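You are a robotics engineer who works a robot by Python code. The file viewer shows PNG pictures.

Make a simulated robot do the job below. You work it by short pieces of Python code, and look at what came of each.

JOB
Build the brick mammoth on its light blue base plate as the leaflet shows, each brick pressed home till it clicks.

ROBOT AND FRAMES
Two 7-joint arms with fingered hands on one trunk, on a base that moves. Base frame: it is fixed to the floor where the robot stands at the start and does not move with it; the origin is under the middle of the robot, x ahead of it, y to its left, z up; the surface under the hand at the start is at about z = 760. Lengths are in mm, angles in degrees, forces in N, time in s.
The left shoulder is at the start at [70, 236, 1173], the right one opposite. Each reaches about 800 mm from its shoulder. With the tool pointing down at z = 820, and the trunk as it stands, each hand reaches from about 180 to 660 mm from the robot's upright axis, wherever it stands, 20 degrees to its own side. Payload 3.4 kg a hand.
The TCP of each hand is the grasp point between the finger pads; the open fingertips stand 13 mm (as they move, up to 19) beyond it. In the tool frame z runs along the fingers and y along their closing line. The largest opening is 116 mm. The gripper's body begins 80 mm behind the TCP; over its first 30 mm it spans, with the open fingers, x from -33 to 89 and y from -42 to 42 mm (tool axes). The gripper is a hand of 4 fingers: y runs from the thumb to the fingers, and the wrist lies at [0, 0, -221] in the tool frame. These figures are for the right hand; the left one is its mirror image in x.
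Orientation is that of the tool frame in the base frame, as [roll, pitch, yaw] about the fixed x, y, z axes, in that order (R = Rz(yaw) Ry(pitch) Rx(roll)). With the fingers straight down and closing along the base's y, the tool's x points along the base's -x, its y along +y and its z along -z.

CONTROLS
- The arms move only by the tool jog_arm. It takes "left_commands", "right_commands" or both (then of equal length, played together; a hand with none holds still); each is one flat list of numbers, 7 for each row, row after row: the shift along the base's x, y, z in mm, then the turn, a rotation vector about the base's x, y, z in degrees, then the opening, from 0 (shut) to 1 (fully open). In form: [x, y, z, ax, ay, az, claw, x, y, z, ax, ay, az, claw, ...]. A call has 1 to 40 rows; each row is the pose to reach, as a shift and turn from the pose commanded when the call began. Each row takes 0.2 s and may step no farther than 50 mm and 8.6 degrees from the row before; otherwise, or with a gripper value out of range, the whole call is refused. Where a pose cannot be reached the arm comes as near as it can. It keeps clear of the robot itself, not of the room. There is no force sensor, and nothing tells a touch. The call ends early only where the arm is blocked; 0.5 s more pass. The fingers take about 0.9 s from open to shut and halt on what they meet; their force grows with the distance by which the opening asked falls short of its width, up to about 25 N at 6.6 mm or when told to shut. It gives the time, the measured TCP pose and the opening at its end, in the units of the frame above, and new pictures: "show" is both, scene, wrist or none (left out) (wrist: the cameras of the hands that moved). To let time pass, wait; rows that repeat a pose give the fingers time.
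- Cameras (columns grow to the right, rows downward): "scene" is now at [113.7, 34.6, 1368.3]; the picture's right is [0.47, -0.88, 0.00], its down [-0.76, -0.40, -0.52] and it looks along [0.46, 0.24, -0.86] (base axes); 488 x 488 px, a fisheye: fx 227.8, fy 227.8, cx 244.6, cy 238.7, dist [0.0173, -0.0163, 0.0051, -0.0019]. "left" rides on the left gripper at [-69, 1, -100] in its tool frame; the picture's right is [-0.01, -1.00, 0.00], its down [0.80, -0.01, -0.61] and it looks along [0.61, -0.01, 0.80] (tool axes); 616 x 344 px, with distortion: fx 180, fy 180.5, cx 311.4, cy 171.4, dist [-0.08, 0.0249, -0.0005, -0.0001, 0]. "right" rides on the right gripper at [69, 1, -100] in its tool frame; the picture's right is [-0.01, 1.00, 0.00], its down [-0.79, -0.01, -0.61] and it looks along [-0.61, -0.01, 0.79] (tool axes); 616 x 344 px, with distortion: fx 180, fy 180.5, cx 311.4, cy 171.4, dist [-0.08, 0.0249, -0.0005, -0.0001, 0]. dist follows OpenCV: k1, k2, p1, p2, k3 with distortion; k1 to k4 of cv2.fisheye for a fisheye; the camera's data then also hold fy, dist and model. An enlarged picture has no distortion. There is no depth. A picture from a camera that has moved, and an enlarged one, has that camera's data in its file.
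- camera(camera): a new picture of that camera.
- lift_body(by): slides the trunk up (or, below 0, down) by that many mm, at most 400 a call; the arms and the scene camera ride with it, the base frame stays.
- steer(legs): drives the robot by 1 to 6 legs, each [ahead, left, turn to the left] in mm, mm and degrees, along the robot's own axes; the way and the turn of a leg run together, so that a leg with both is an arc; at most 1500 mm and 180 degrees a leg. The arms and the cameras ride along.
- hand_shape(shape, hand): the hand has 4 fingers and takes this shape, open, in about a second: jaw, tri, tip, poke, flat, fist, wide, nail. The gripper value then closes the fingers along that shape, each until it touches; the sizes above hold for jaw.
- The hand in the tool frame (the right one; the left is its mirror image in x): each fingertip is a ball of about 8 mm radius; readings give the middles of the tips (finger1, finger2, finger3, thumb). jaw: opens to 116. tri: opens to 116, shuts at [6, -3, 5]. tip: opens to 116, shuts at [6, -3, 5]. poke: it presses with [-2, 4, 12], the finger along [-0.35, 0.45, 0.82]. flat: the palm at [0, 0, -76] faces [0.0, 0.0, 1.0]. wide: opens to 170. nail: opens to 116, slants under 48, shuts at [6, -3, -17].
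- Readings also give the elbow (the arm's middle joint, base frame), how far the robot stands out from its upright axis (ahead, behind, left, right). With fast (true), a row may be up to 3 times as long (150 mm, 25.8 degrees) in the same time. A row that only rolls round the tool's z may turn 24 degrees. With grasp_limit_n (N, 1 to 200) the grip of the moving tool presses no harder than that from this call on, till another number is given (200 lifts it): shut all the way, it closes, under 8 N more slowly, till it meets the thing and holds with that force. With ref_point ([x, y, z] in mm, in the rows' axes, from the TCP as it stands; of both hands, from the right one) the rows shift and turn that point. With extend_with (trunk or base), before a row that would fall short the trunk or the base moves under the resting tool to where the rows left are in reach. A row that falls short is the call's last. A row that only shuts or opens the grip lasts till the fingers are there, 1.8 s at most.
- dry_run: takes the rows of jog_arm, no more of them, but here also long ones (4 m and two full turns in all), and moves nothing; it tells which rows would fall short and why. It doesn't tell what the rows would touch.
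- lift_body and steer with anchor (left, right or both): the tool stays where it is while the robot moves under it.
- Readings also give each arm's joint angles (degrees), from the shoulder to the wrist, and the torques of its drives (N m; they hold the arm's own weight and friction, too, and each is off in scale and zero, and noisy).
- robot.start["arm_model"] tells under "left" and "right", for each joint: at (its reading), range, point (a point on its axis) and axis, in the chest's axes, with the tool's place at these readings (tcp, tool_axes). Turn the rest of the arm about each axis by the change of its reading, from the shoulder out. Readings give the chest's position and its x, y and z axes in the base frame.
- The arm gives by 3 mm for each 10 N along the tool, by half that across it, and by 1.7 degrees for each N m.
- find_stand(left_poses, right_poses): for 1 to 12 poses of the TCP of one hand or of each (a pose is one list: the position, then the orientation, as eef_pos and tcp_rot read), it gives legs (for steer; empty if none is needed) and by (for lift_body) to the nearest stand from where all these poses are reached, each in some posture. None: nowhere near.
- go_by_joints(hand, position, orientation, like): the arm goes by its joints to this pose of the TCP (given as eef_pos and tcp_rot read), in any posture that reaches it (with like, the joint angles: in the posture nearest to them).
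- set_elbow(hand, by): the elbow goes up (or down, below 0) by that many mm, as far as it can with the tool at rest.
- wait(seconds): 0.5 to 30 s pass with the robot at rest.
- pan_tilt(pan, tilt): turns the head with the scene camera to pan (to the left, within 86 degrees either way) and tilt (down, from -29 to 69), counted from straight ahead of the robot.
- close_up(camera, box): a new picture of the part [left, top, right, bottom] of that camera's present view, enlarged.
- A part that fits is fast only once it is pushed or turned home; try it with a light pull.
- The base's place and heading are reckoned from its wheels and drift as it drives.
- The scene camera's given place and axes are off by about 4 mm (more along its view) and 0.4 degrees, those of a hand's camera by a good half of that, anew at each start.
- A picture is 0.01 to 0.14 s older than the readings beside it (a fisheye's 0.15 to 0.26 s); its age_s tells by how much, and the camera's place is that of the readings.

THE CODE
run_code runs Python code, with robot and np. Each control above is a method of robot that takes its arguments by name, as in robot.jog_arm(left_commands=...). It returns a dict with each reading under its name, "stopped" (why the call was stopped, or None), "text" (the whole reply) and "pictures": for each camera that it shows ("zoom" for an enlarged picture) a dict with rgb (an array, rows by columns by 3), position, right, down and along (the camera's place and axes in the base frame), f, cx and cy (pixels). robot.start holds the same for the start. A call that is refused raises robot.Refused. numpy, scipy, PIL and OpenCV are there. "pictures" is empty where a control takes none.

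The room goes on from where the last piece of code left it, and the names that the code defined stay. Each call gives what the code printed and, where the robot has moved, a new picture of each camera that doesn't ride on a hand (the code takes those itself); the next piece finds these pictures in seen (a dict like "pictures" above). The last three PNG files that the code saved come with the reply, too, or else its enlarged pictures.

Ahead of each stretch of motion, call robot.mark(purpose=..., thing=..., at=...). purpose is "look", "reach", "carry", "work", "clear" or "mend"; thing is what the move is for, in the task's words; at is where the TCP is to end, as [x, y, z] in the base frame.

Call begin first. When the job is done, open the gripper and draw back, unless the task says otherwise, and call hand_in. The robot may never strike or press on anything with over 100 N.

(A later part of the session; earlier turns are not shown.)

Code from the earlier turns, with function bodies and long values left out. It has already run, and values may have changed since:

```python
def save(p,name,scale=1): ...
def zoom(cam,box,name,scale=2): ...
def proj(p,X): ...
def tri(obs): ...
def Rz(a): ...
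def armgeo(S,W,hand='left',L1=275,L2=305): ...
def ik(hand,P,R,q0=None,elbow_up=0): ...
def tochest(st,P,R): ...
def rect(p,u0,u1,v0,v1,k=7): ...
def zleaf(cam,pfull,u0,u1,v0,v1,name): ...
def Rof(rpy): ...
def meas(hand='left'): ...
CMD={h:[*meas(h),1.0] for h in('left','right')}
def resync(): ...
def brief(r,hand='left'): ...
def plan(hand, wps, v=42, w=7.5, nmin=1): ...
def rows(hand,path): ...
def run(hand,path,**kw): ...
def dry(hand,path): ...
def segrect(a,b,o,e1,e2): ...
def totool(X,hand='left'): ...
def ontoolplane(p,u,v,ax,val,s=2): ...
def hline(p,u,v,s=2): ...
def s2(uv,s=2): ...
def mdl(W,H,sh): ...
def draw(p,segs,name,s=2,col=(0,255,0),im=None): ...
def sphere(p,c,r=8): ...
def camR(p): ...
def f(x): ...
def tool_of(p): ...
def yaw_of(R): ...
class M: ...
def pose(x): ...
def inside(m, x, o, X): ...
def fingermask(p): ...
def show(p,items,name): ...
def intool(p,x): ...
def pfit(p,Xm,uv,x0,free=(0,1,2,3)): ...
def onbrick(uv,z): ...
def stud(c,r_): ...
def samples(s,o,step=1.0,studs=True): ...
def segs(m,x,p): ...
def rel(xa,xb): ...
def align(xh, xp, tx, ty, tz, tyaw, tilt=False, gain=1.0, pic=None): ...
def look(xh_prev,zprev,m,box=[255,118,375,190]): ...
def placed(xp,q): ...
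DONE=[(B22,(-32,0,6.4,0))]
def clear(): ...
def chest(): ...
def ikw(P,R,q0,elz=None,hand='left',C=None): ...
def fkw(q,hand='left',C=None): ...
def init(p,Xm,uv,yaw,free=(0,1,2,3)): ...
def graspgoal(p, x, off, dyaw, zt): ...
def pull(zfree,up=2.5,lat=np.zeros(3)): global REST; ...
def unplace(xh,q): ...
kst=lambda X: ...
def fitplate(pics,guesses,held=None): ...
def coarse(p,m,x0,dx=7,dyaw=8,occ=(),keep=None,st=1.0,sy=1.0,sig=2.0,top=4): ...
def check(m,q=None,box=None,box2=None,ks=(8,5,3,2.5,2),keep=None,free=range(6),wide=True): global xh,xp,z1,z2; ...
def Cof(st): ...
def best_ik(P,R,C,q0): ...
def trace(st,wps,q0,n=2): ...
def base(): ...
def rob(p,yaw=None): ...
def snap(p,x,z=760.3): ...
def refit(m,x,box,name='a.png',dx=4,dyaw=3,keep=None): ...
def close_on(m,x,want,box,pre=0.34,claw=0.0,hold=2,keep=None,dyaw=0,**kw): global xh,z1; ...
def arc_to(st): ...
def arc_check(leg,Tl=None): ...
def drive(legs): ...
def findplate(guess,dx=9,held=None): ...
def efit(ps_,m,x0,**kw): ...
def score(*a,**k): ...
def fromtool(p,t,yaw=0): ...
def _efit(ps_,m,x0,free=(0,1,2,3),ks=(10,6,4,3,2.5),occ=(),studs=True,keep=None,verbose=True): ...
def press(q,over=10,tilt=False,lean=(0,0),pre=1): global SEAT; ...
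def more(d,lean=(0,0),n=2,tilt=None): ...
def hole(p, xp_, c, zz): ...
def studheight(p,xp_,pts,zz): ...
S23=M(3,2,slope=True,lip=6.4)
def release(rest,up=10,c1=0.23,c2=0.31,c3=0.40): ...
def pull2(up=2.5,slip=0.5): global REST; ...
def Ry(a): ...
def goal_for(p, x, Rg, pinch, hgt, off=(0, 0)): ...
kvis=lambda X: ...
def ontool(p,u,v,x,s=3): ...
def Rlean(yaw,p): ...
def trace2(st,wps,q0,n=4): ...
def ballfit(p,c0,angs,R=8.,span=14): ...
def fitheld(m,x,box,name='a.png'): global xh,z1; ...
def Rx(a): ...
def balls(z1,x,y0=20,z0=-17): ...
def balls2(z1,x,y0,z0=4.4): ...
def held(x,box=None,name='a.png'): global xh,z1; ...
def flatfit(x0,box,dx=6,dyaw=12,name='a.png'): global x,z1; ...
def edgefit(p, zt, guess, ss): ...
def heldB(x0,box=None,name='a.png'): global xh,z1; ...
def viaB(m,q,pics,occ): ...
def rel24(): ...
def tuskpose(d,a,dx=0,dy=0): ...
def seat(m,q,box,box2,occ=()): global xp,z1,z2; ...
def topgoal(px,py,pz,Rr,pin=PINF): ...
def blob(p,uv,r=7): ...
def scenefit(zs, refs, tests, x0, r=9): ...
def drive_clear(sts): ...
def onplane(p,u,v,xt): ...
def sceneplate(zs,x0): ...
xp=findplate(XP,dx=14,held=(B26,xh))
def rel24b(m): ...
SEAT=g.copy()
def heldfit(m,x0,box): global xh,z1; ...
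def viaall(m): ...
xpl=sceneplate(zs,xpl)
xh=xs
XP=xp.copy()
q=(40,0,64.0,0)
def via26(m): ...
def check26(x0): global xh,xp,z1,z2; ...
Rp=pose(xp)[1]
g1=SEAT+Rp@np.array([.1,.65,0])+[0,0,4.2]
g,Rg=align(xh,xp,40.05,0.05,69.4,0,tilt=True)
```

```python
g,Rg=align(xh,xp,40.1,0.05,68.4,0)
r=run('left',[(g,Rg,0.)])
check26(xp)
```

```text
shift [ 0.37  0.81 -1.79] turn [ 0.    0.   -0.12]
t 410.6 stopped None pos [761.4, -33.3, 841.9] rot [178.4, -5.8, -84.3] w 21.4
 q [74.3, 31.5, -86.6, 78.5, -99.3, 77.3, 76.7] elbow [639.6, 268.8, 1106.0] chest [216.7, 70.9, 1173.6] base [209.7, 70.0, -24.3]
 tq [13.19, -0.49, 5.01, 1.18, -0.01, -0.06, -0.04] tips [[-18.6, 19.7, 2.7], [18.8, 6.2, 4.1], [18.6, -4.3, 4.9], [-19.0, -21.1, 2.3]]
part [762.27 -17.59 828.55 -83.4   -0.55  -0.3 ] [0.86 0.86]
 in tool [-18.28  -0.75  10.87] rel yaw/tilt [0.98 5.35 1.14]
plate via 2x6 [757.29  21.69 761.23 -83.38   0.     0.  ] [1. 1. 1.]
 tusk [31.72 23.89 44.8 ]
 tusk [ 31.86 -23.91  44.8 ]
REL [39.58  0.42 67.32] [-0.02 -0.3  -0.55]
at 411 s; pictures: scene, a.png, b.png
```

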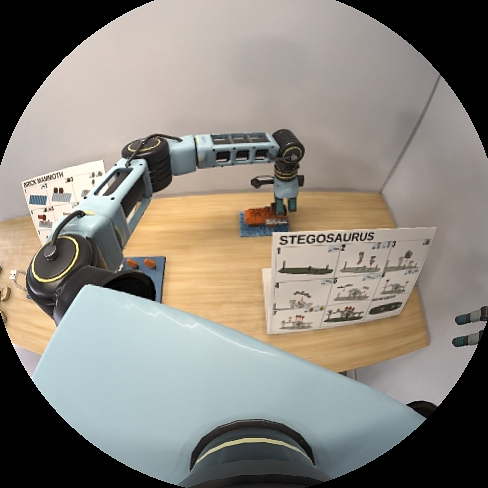

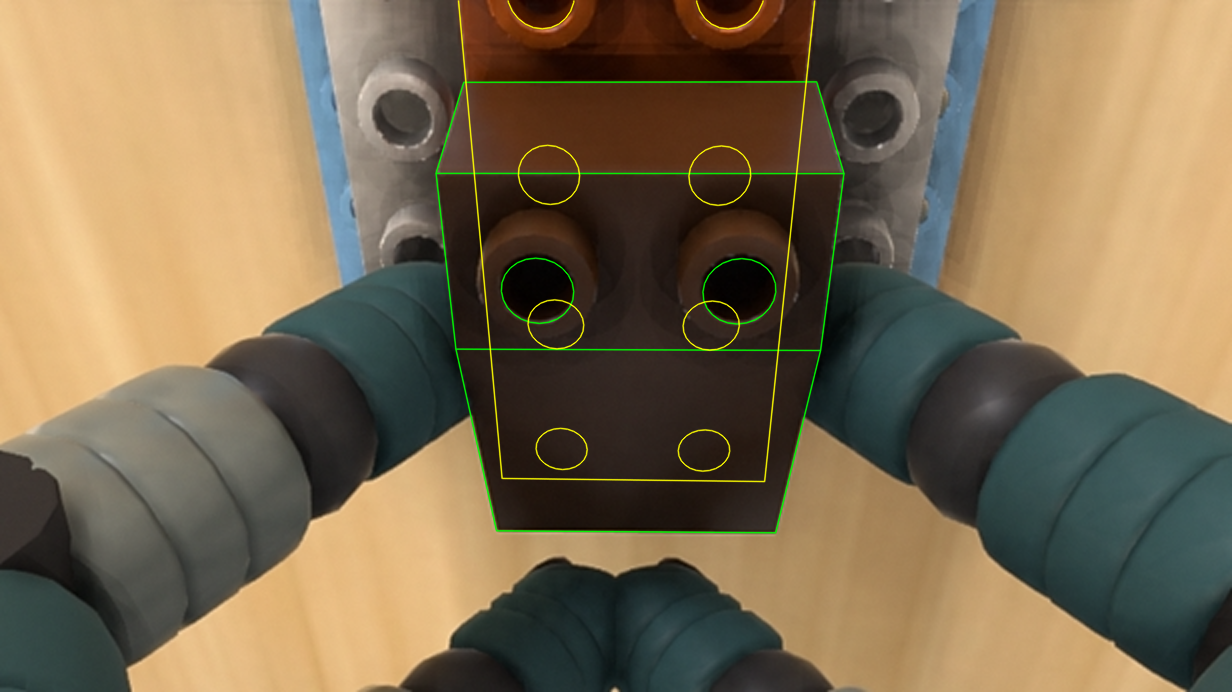

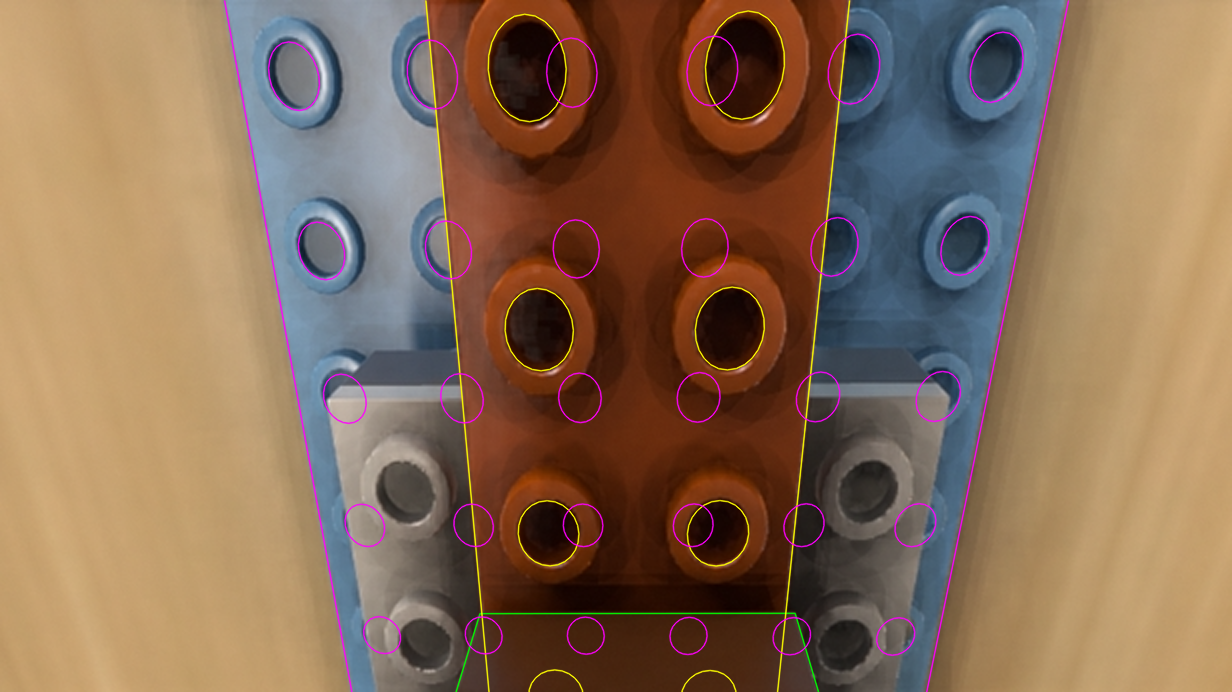

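```python
g,Rg=align(xh,xp,39.9,0.25,64.0,0);SEAT=g.copy()
robot.mark(purpose='work',thing='brown slope',at=list(g))
r=run('left',[(g+[0,0,d],Rg,0.) for d in (1.5,-2,-6,-10,-13.5,-16.5,-18.5)])
check26(xp)
```

```text
shift [-0.13 -0.33 -3.32] turn [0.   0.   0.02]
t 412.2 stopped None pos [760.2, -33.6, 835.8] rot [178.8, -5.2, -84.4] w 21.6
 q [73.7, 30.2, -87.0, 76.3, -100.0, 76.8, 76.0] elbow [640.9, 260.8, 1106.1] chest [212.1, 70.3, 1174.1] base [209.7, 70.0, -24.3]
 tq [-1.68, -0.43, -5.42, -0.45, 0.07, 0.03, 0.0] tips [[-18.5, 19.2, 3.2], [18.8, 6.2, 4.1], [18.6, -4.3, 4.9], [-19.0, -21.1, 2.3]]
part [760.91 -17.91 824.99 -83.42  -0.36  -0.17] [0.75 0.75]
 in tool [-18.02  -0.84   8.7 ] rel yaw/tilt [1.09 4.97 0.84]
plate via 2x6 [756.23  22.29 761.68 -83.57   0.     0.  ] [1. 1. 1.]
 tusk [31.75 24.02 44.8 ]
 tusk [ 31.91 -23.92  44.8 ]
REL [40.47  0.15 63.31] [ 0.15 -0.17 -0.36]
at 412 s; pictures: scene, a.png, b.png
```

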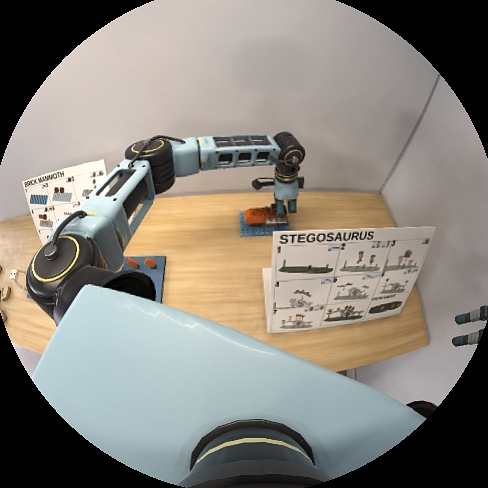

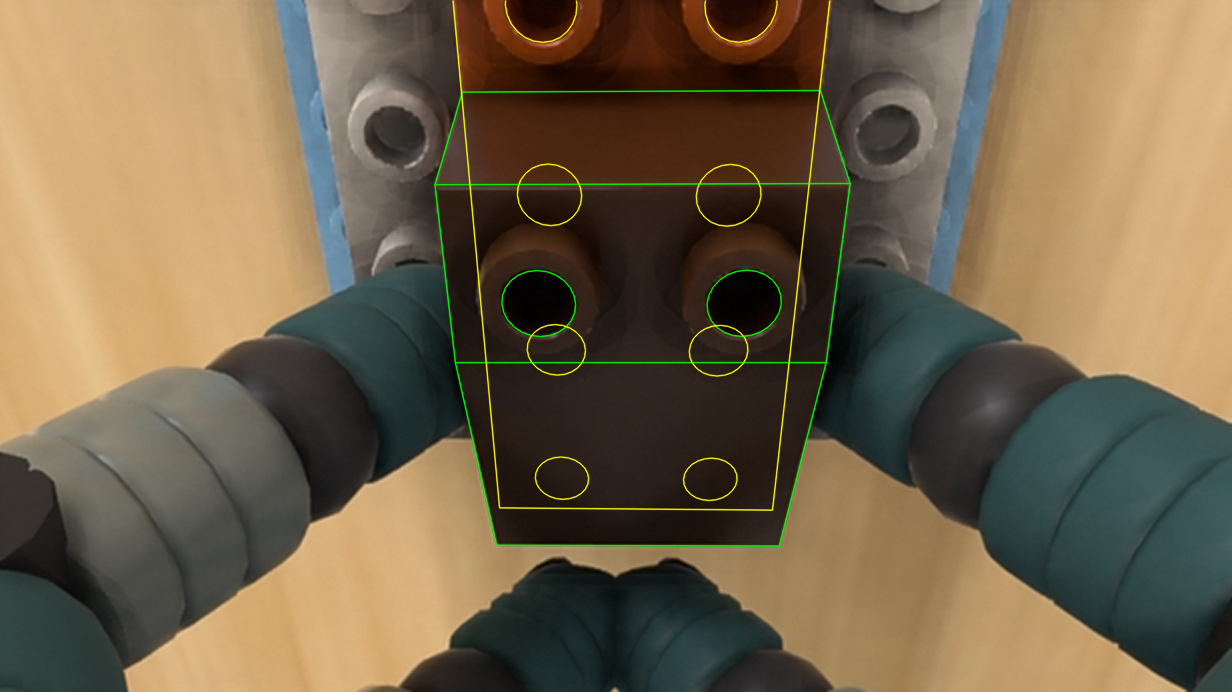

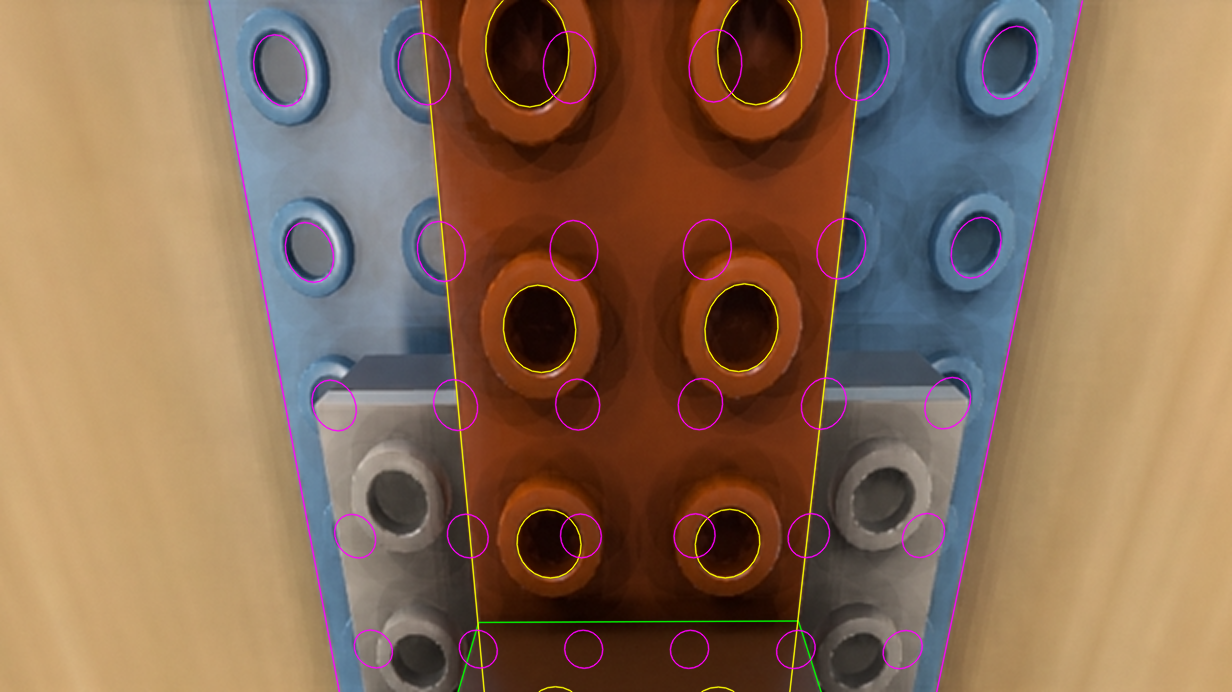

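```python
robot.mark(purpose='work',thing='brown slope (pull check)',at=list(SEAT))
pull2(up=2.5,slip=.8)
check26(xp)
```

```text
t 413.4 stopped None pos [761.0, -34.6, 840.0] rot [178.4, -5.7, -84.4] w 21.5
 q [74.1, 31.0, -86.5, 77.8, -99.5, 77.2, 76.5] elbow [644.0, 264.0, 1106.8] chest [215.7, 69.3, 1173.6] base [209.7, 70.0, -24.3]
 tq [13.2, 0.32, 5.17, 1.68, 0.0, -0.24, -0.05] tips [[-18.9, 20.1, 3.2], [18.8, 6.2, 4.1], [18.6, -4.3, 4.9], [-19.0, -21.1, 2.3]]
part [763.15 -19.52 827.79 -83.42  -0.04  -0.74] [0.77 0.77]
 in tool [-18.19  -0.69  10.19] rel yaw/tilt [1.05 5.05 1.48]
plate via 2x6 [758.5   20.63 763.39 -83.48   0.     0.  ] [0.62 1.   1.  ]
 tusk [32.21 24.06 44.8 ]
 tusk [ 32.35 -24.01  44.8 ]
REL [40.42  0.06 64.39] [ 0.05 -0.74 -0.04]
at 413 s; pictures: scene, a.png, b.png
```

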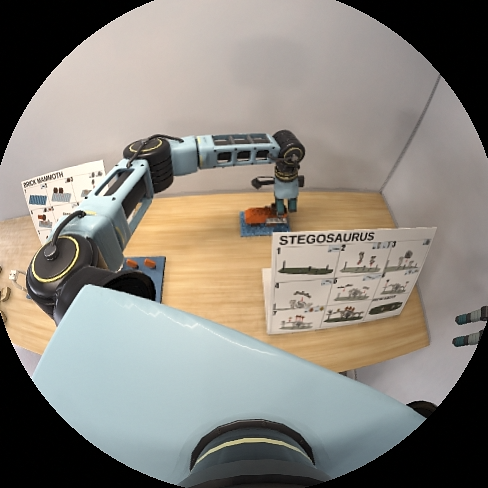

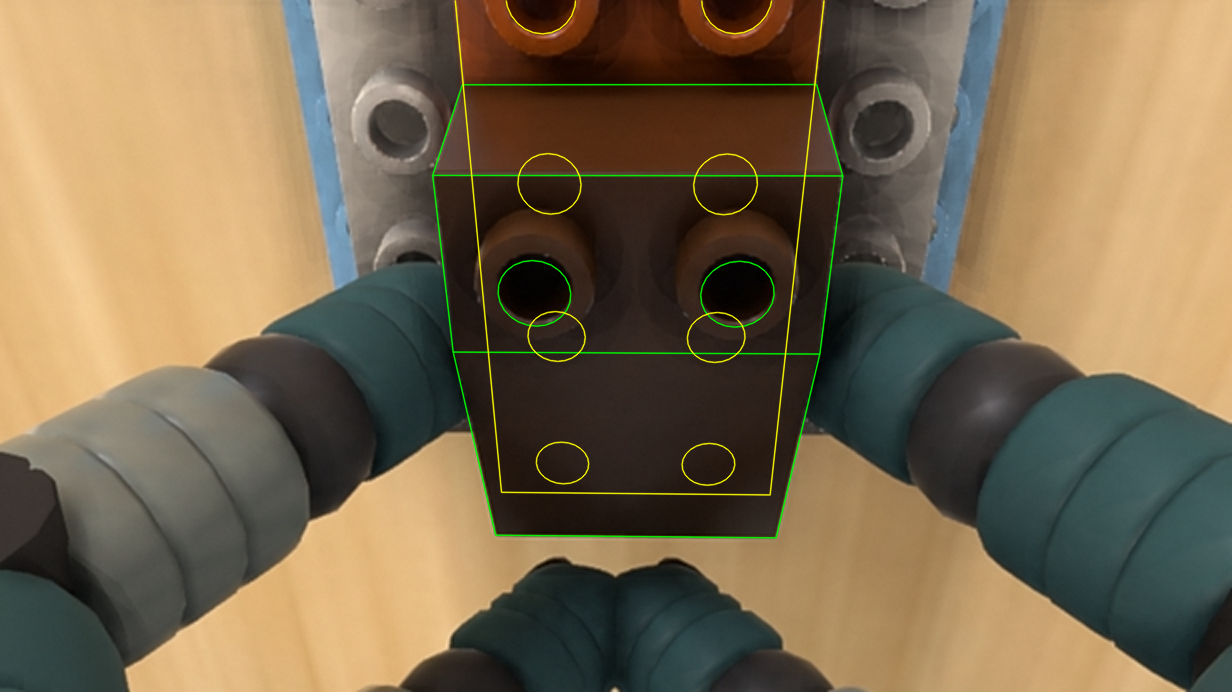

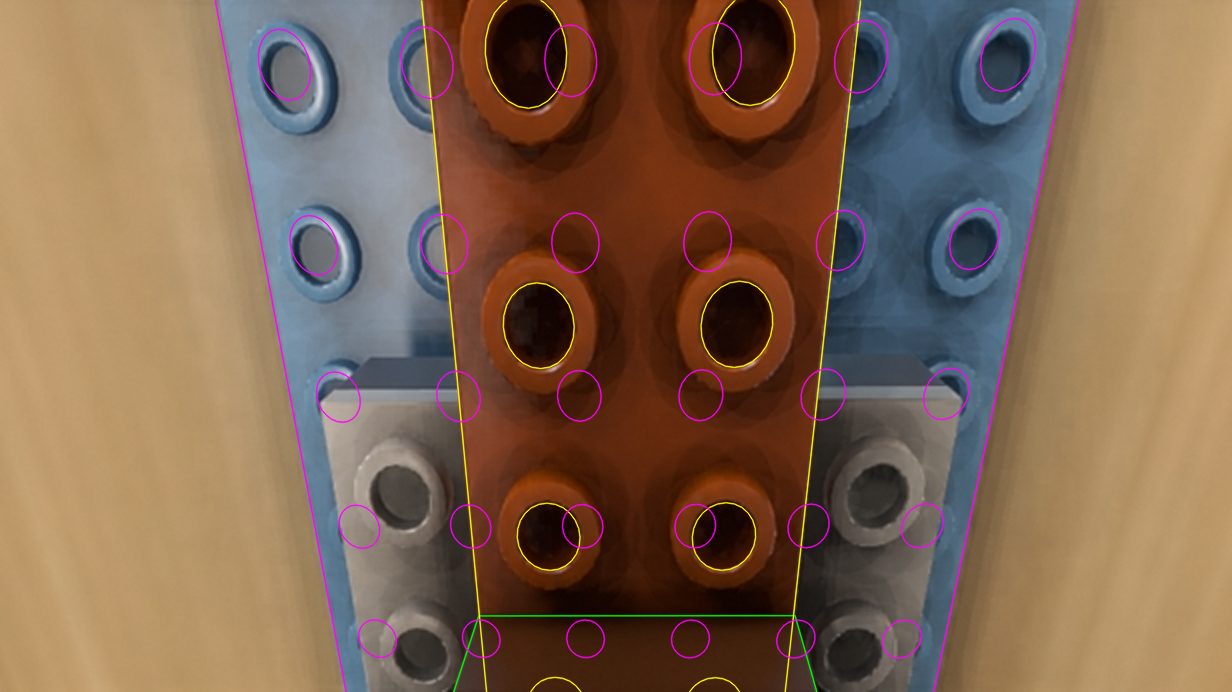

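```python
DONE.append((S23,q))
Pt_,Rt_=rob((400,240,930),-105)
robot.mark(purpose='clear',thing='brown slope',at=list(Pt_))
rest=SEAT-[0,0,1.2];Rg=CMD['left'][1]
p1=[(rest,Rg,0.),(rest,Rg,.23),(rest+[0,0,1.5],Rg,.31),(rest+[0,0,14],Rg,.40),(rest+[0,0,34],Rg,.44)]
CM=list(CMD['left']);CMD['left']=list(p1[-1])
p2=plan('left',[(rest+[-10,30,64],Rlean(-92,3),.6),(Pt_,Rt_,.8)],v=34,w=7.5)
CMD['left']=CM
r=run('left',p1+p2);clear()
ps=robot.camera(camera='scene')['pictures']['scene']
uv=proj(ps,placed(XP,(0,0,35,0))[None,:3]);u,v=uv[0]
zs=zoom('scene',[int(u-25),int(v-22),int(u+27),int(v+22)],'b.png')
xpl=sceneplate(zs,xpl)
for m_,q_ in DONE:
    oc=[(mm,placed(xpl,qq)) for mm,qq in DONE if qq!=q_]
    a=efit(zs,m_,placed(xpl,q_),free=(0,2),ks=(4,3,2,1.5),occ=oc,verbose=False);print(q_,rel(a,xpl)[0]-q_[:3],'%.2f'%score(zs,m_,a,oc))
pf=robot.camera(camera='left')['pictures']['left'];t_,R_=pose(XP)
c=proj(pf,np.array([(a,b,h) for a in(-80,80) for b in(-48,48) for h in (0,60)])@R_.T+t_)
box=[int(max(0,c[:,0].min())),int(max(0,c[:,1].min())),int(min(616,c[:,0].max())),int(min(344,c[:,1].max()))];print(box)
zh=zoom('left',box,'c.png')
```

```text
t 416.8 stopped None pos [673.3, 125.2, 930.3] rot [179.6, 0.2, -129.4] w 92.8
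 q [81.6, 66.4, -85.2, 123.4, -94.4, 89.8, 41.8] elbow [595.4, 418.7, 1157.3] chest [217.5, 69.7, 1175.4] base [209.7, 70.0, -24.3]
 tq [8.38, 0.81, 4.65, 0.85, -0.13, -0.12, 0.01] tips [[-19.0, 54.1, 4.8], [18.8, 53.9, 5.4], [19.2, -54.1, 4.6], [-18.9, -55.1, 5.8]]
 clearance (axis) steg fore 198 upper 326 hand 157 | mam fore 211 upper 211 hand 371
plate [761.56  16.05 756.49 -84.01   0.     0.  ] 0.99
(-32, 0, 6.4, 0) [0.   0.05 0.34] 0.94
(16, 0, 6.4, 0) [0.05 0.44 0.42] 0.88
(64, 0, 6.4, 0) [ 0.15  1.47 -0.66] 0.81
(56, 0, 25.6, 0) [ 0. -0.  0.] 0.00
(16, 0, 25.6, 0) [ 0.06  0.54 -0.49] 0.88
(-32, 0, 25.6, 0) [ 0.24  2.28 -3.01] 1.00
(32, 24, 44.8, 180) [ 0.27  2.58 -2.9 ] 0.84
(32, -24, 44.8, 180) [ 0.15  1.45 -1.95] 0.82
(16, 0, 44.8, 0) [ 0.14  1.34 -1.98] 0.84
(-48, 0, 44.8, 180) [ 0.03  0.31 -0.91] 0.78
(40, 0, 64.0, 0) [ 0.14  1.35 -1.64] 0.80
[339, 45, 471, 184]
at 417 s; pictures: scene, b.png, c.png
```

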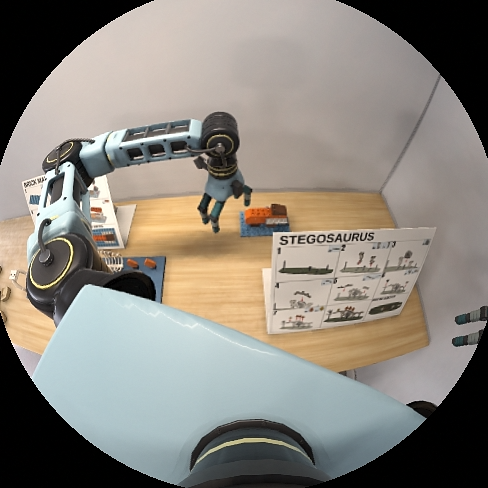

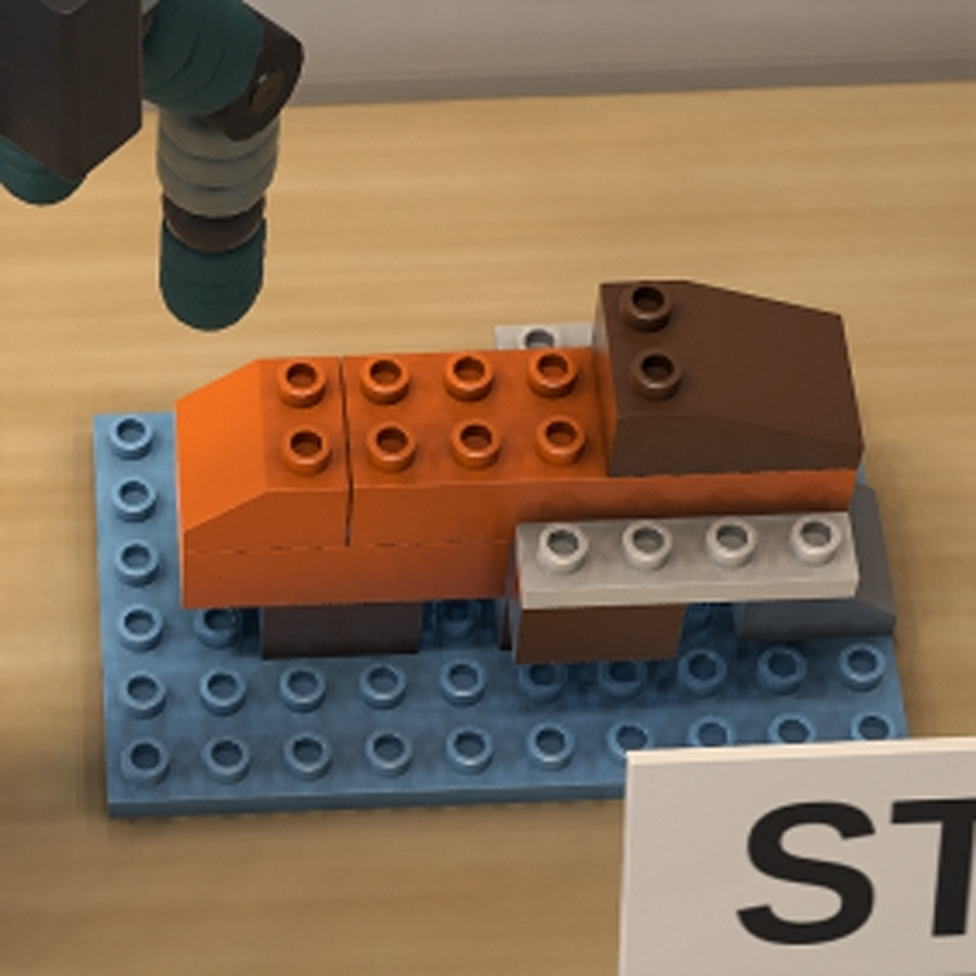

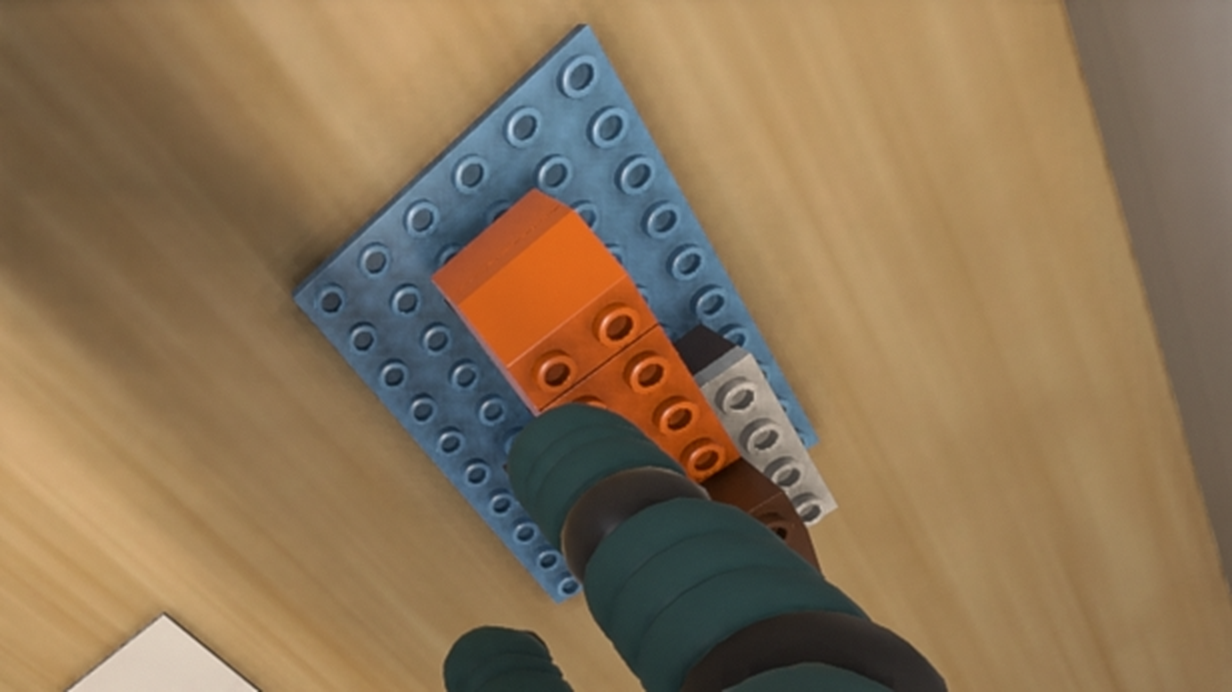

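```python
import cv2
def overlay(p,xpl,name):
    im=cv2.resize(p['rgb'],None,fx=2,fy=2,interpolation=cv2.INTER_CUBIC).copy();t,R=pose(xpl)
    pts=[]
    for m_,q_ in DONE:
        tt,RR=pose(placed(xpl,q_));pts+=list(m_.V@RR.T+tt)
    for u in proj(p,np.array(pts)):
        cv2.circle(im,(int(round((2*u[0]+.5)*8)),int(round((2*u[1]+.5)*8))),20,(0,255,0),-1,cv2.LINE_AA,3)
    from PIL import Image;Image.fromarray(im).save(name)
overlay(zs,xpl,'a.png')
xph=findplate(XP,dx=5);zh=zoom('left',[375,70,455,165],'b.png');overlay(zh,xph,'b.png')
for m_,q_ in DONE[5:]:
    oc=[(mm,placed(xpl,qq)) for mm,qq in DONE if qq!=q_]
    a=efit(zs,m_,placed(xpl,q_),free=(0,1,3),ks=(4,3,2,1.5),occ=oc,verbose=False);print('scene',q_,rel(a,xpl)[0]-q_[:3],rel(a,xpl)[1],'%.2f'%score(zs,m_,a,oc))
    oc=[(mm,placed(xph,qq)) for mm,qq in DONE if qq!=q_]
    a=efit(zh,m_,placed(xph,q_),free=(0,1,3),ks=(4,3,2,1.5),occ=oc,verbose=False);print('hand ',q_,rel(a,xph)[0]-q_[:3],rel(a,xph)[1],'%.2f'%score(zh,m_,a,oc))
_=scenefit(zs,[(a,b,68.3) for a in(-40,-24,-8,8) for b in(8,-8)]+[(24,8,87.5),(24,-8,87.5)],[(a,-24,55.5) for a in (8,24,40,56)],xpl)
save(ps,'c.png',2)
```

```text
plate [756.96  20.21 759.01 -84.19   0.     0.  ] score 1.00
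scene (-32, 0, 25.6, 0) [0.16 0.15 0.  ] [ 0.31  0.   -0.  ] 0.76
hand  (-32, 0, 25.6, 0) [ 0.46 -0.19  0.  ] [-0.16  0.   -0.  ] 0.95
scene (32, 24, 44.8, 180) [-0.11  0.46 -0.  ] [-179.5    0.    -0. ] 0.84
hand  (32, 24, 44.8, 180) [ 0.64  0.18 -0.  ] [179.95   0.    -0.  ] 0.98
scene (32, -24, 44.8, 180) [-0.28  0.06 -0.  ] [-179.91    0.     -0.  ] 0.83
hand  (32, -24, 44.8, 180) [-0.93 -2.15 -0.  ] [172.19   0.    -0.  ] 0.62
scene (16, 0, 44.8, 0) [-0.15 -0.08 -0.  ] [ 0.51  0.   -0.  ] 0.86
hand  (16, 0, 44.8, 0) [ 0.7   0.02 -0.  ] [-0.14  0.   -0.  ] 0.81
scene (-48, 0, 44.8, 180) [-0.17 -0.42 -0.  ] [179.17   0.    -0.  ] 0.83
hand  (-48, 0, 44.8, 180) [ 1.1   0.04 -0.  ] [179.87   0.    -0.  ] 0.83
scene (40, 0, 64.0, 0) [-0.22  0.07  0.  ] [ 0.37  0.   -0.  ] 0.81
hand  (40, 0, 64.0, 0) [0.98 0.09 0.  ] [ 0.35  0.   -0.  ] 0.90
ref residuals [[-0.3, 0.2], [-0.0, -0.4], [-0.0, 0.2], [-0.1, -0.3], [-0.0, 0.0], [-0.1, 0.0], [0.1, 0.5], [0.2, 0.3], [0.0, -0.2], [0.2, -0.3]]
[  8.  -24.   55.5] dx,dz [-0.2   0.36]
[ 24.  -24.   55.5] dx,dz [-0.12  0.24]
[ 40.  -24.   55.5] dx,dz [-0.27  0.48]
[ 56.  -24.   55.5] dx,dz [-0.27  0.44]
at 417 s; pictures: a.png, b.png, c.png
```

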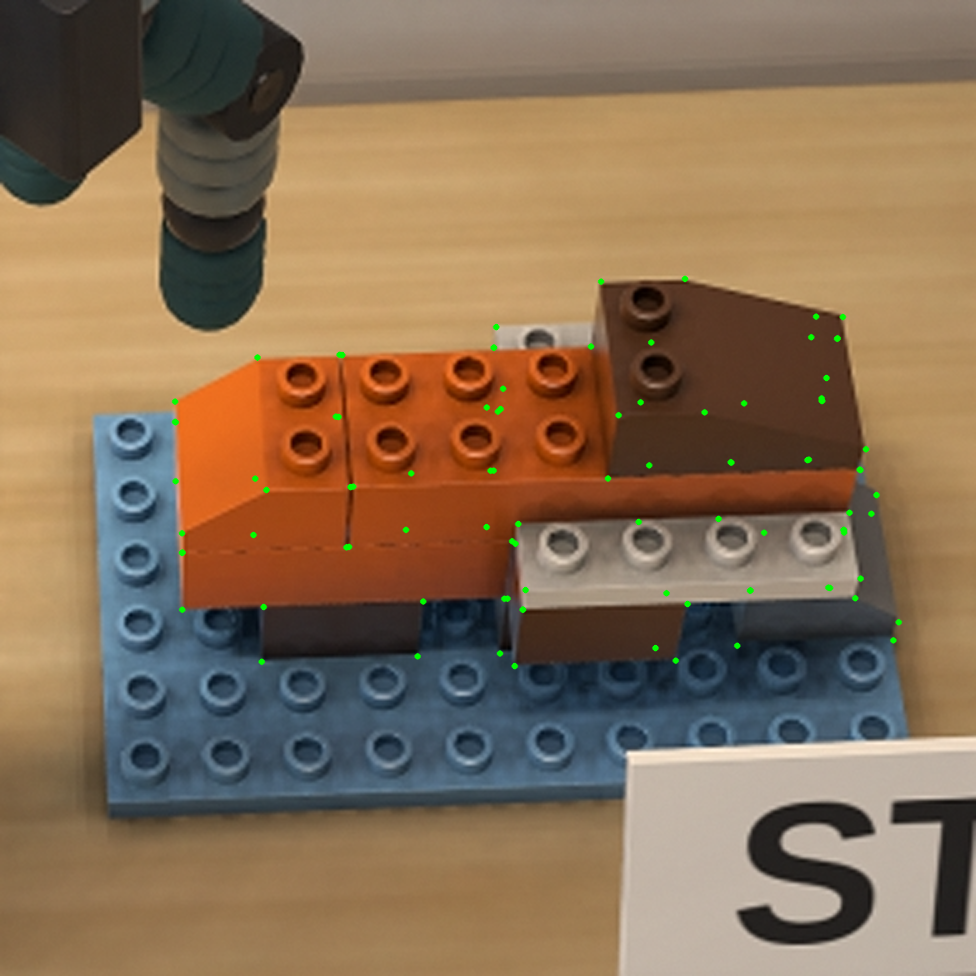

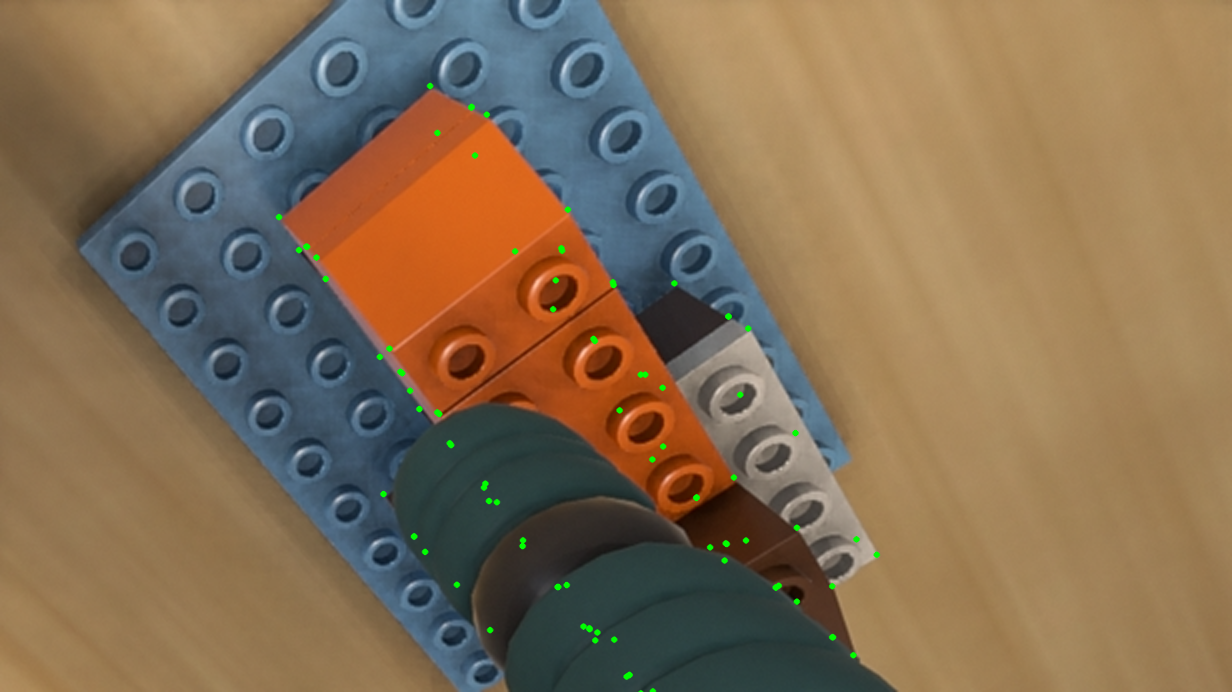

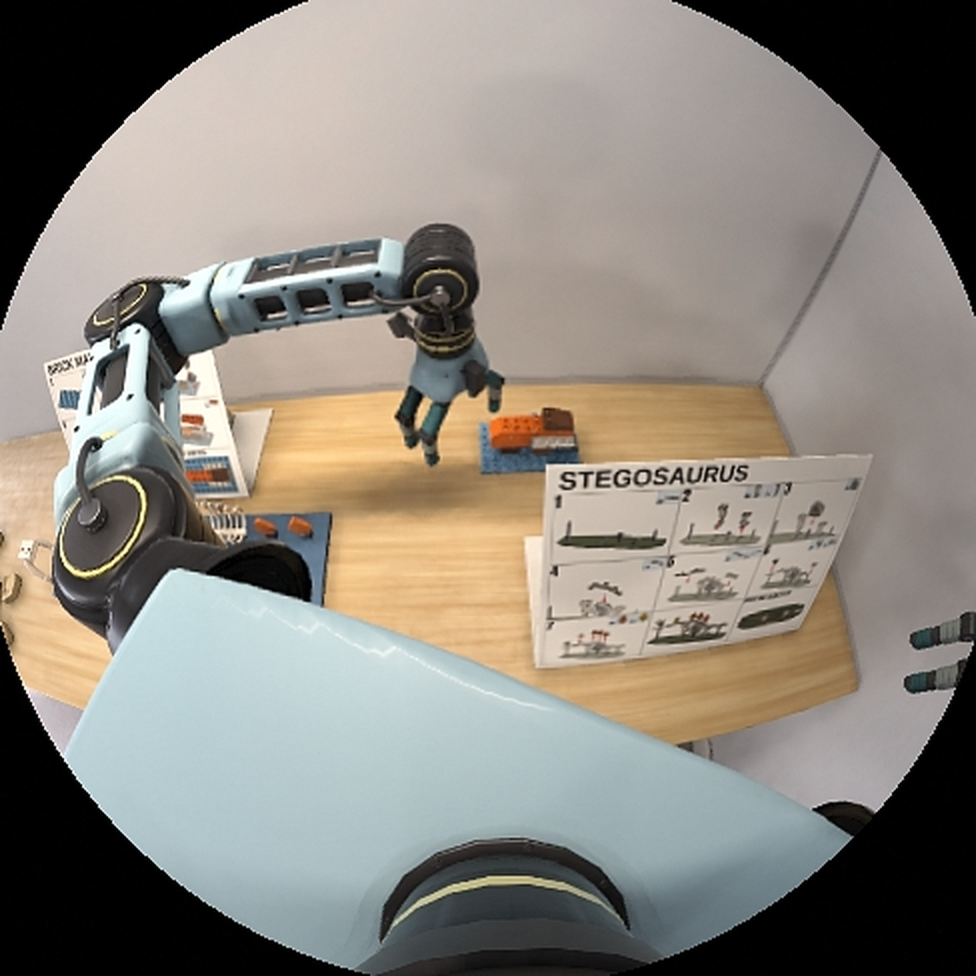

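Request:
hand_in()

```text
Handed in.
```

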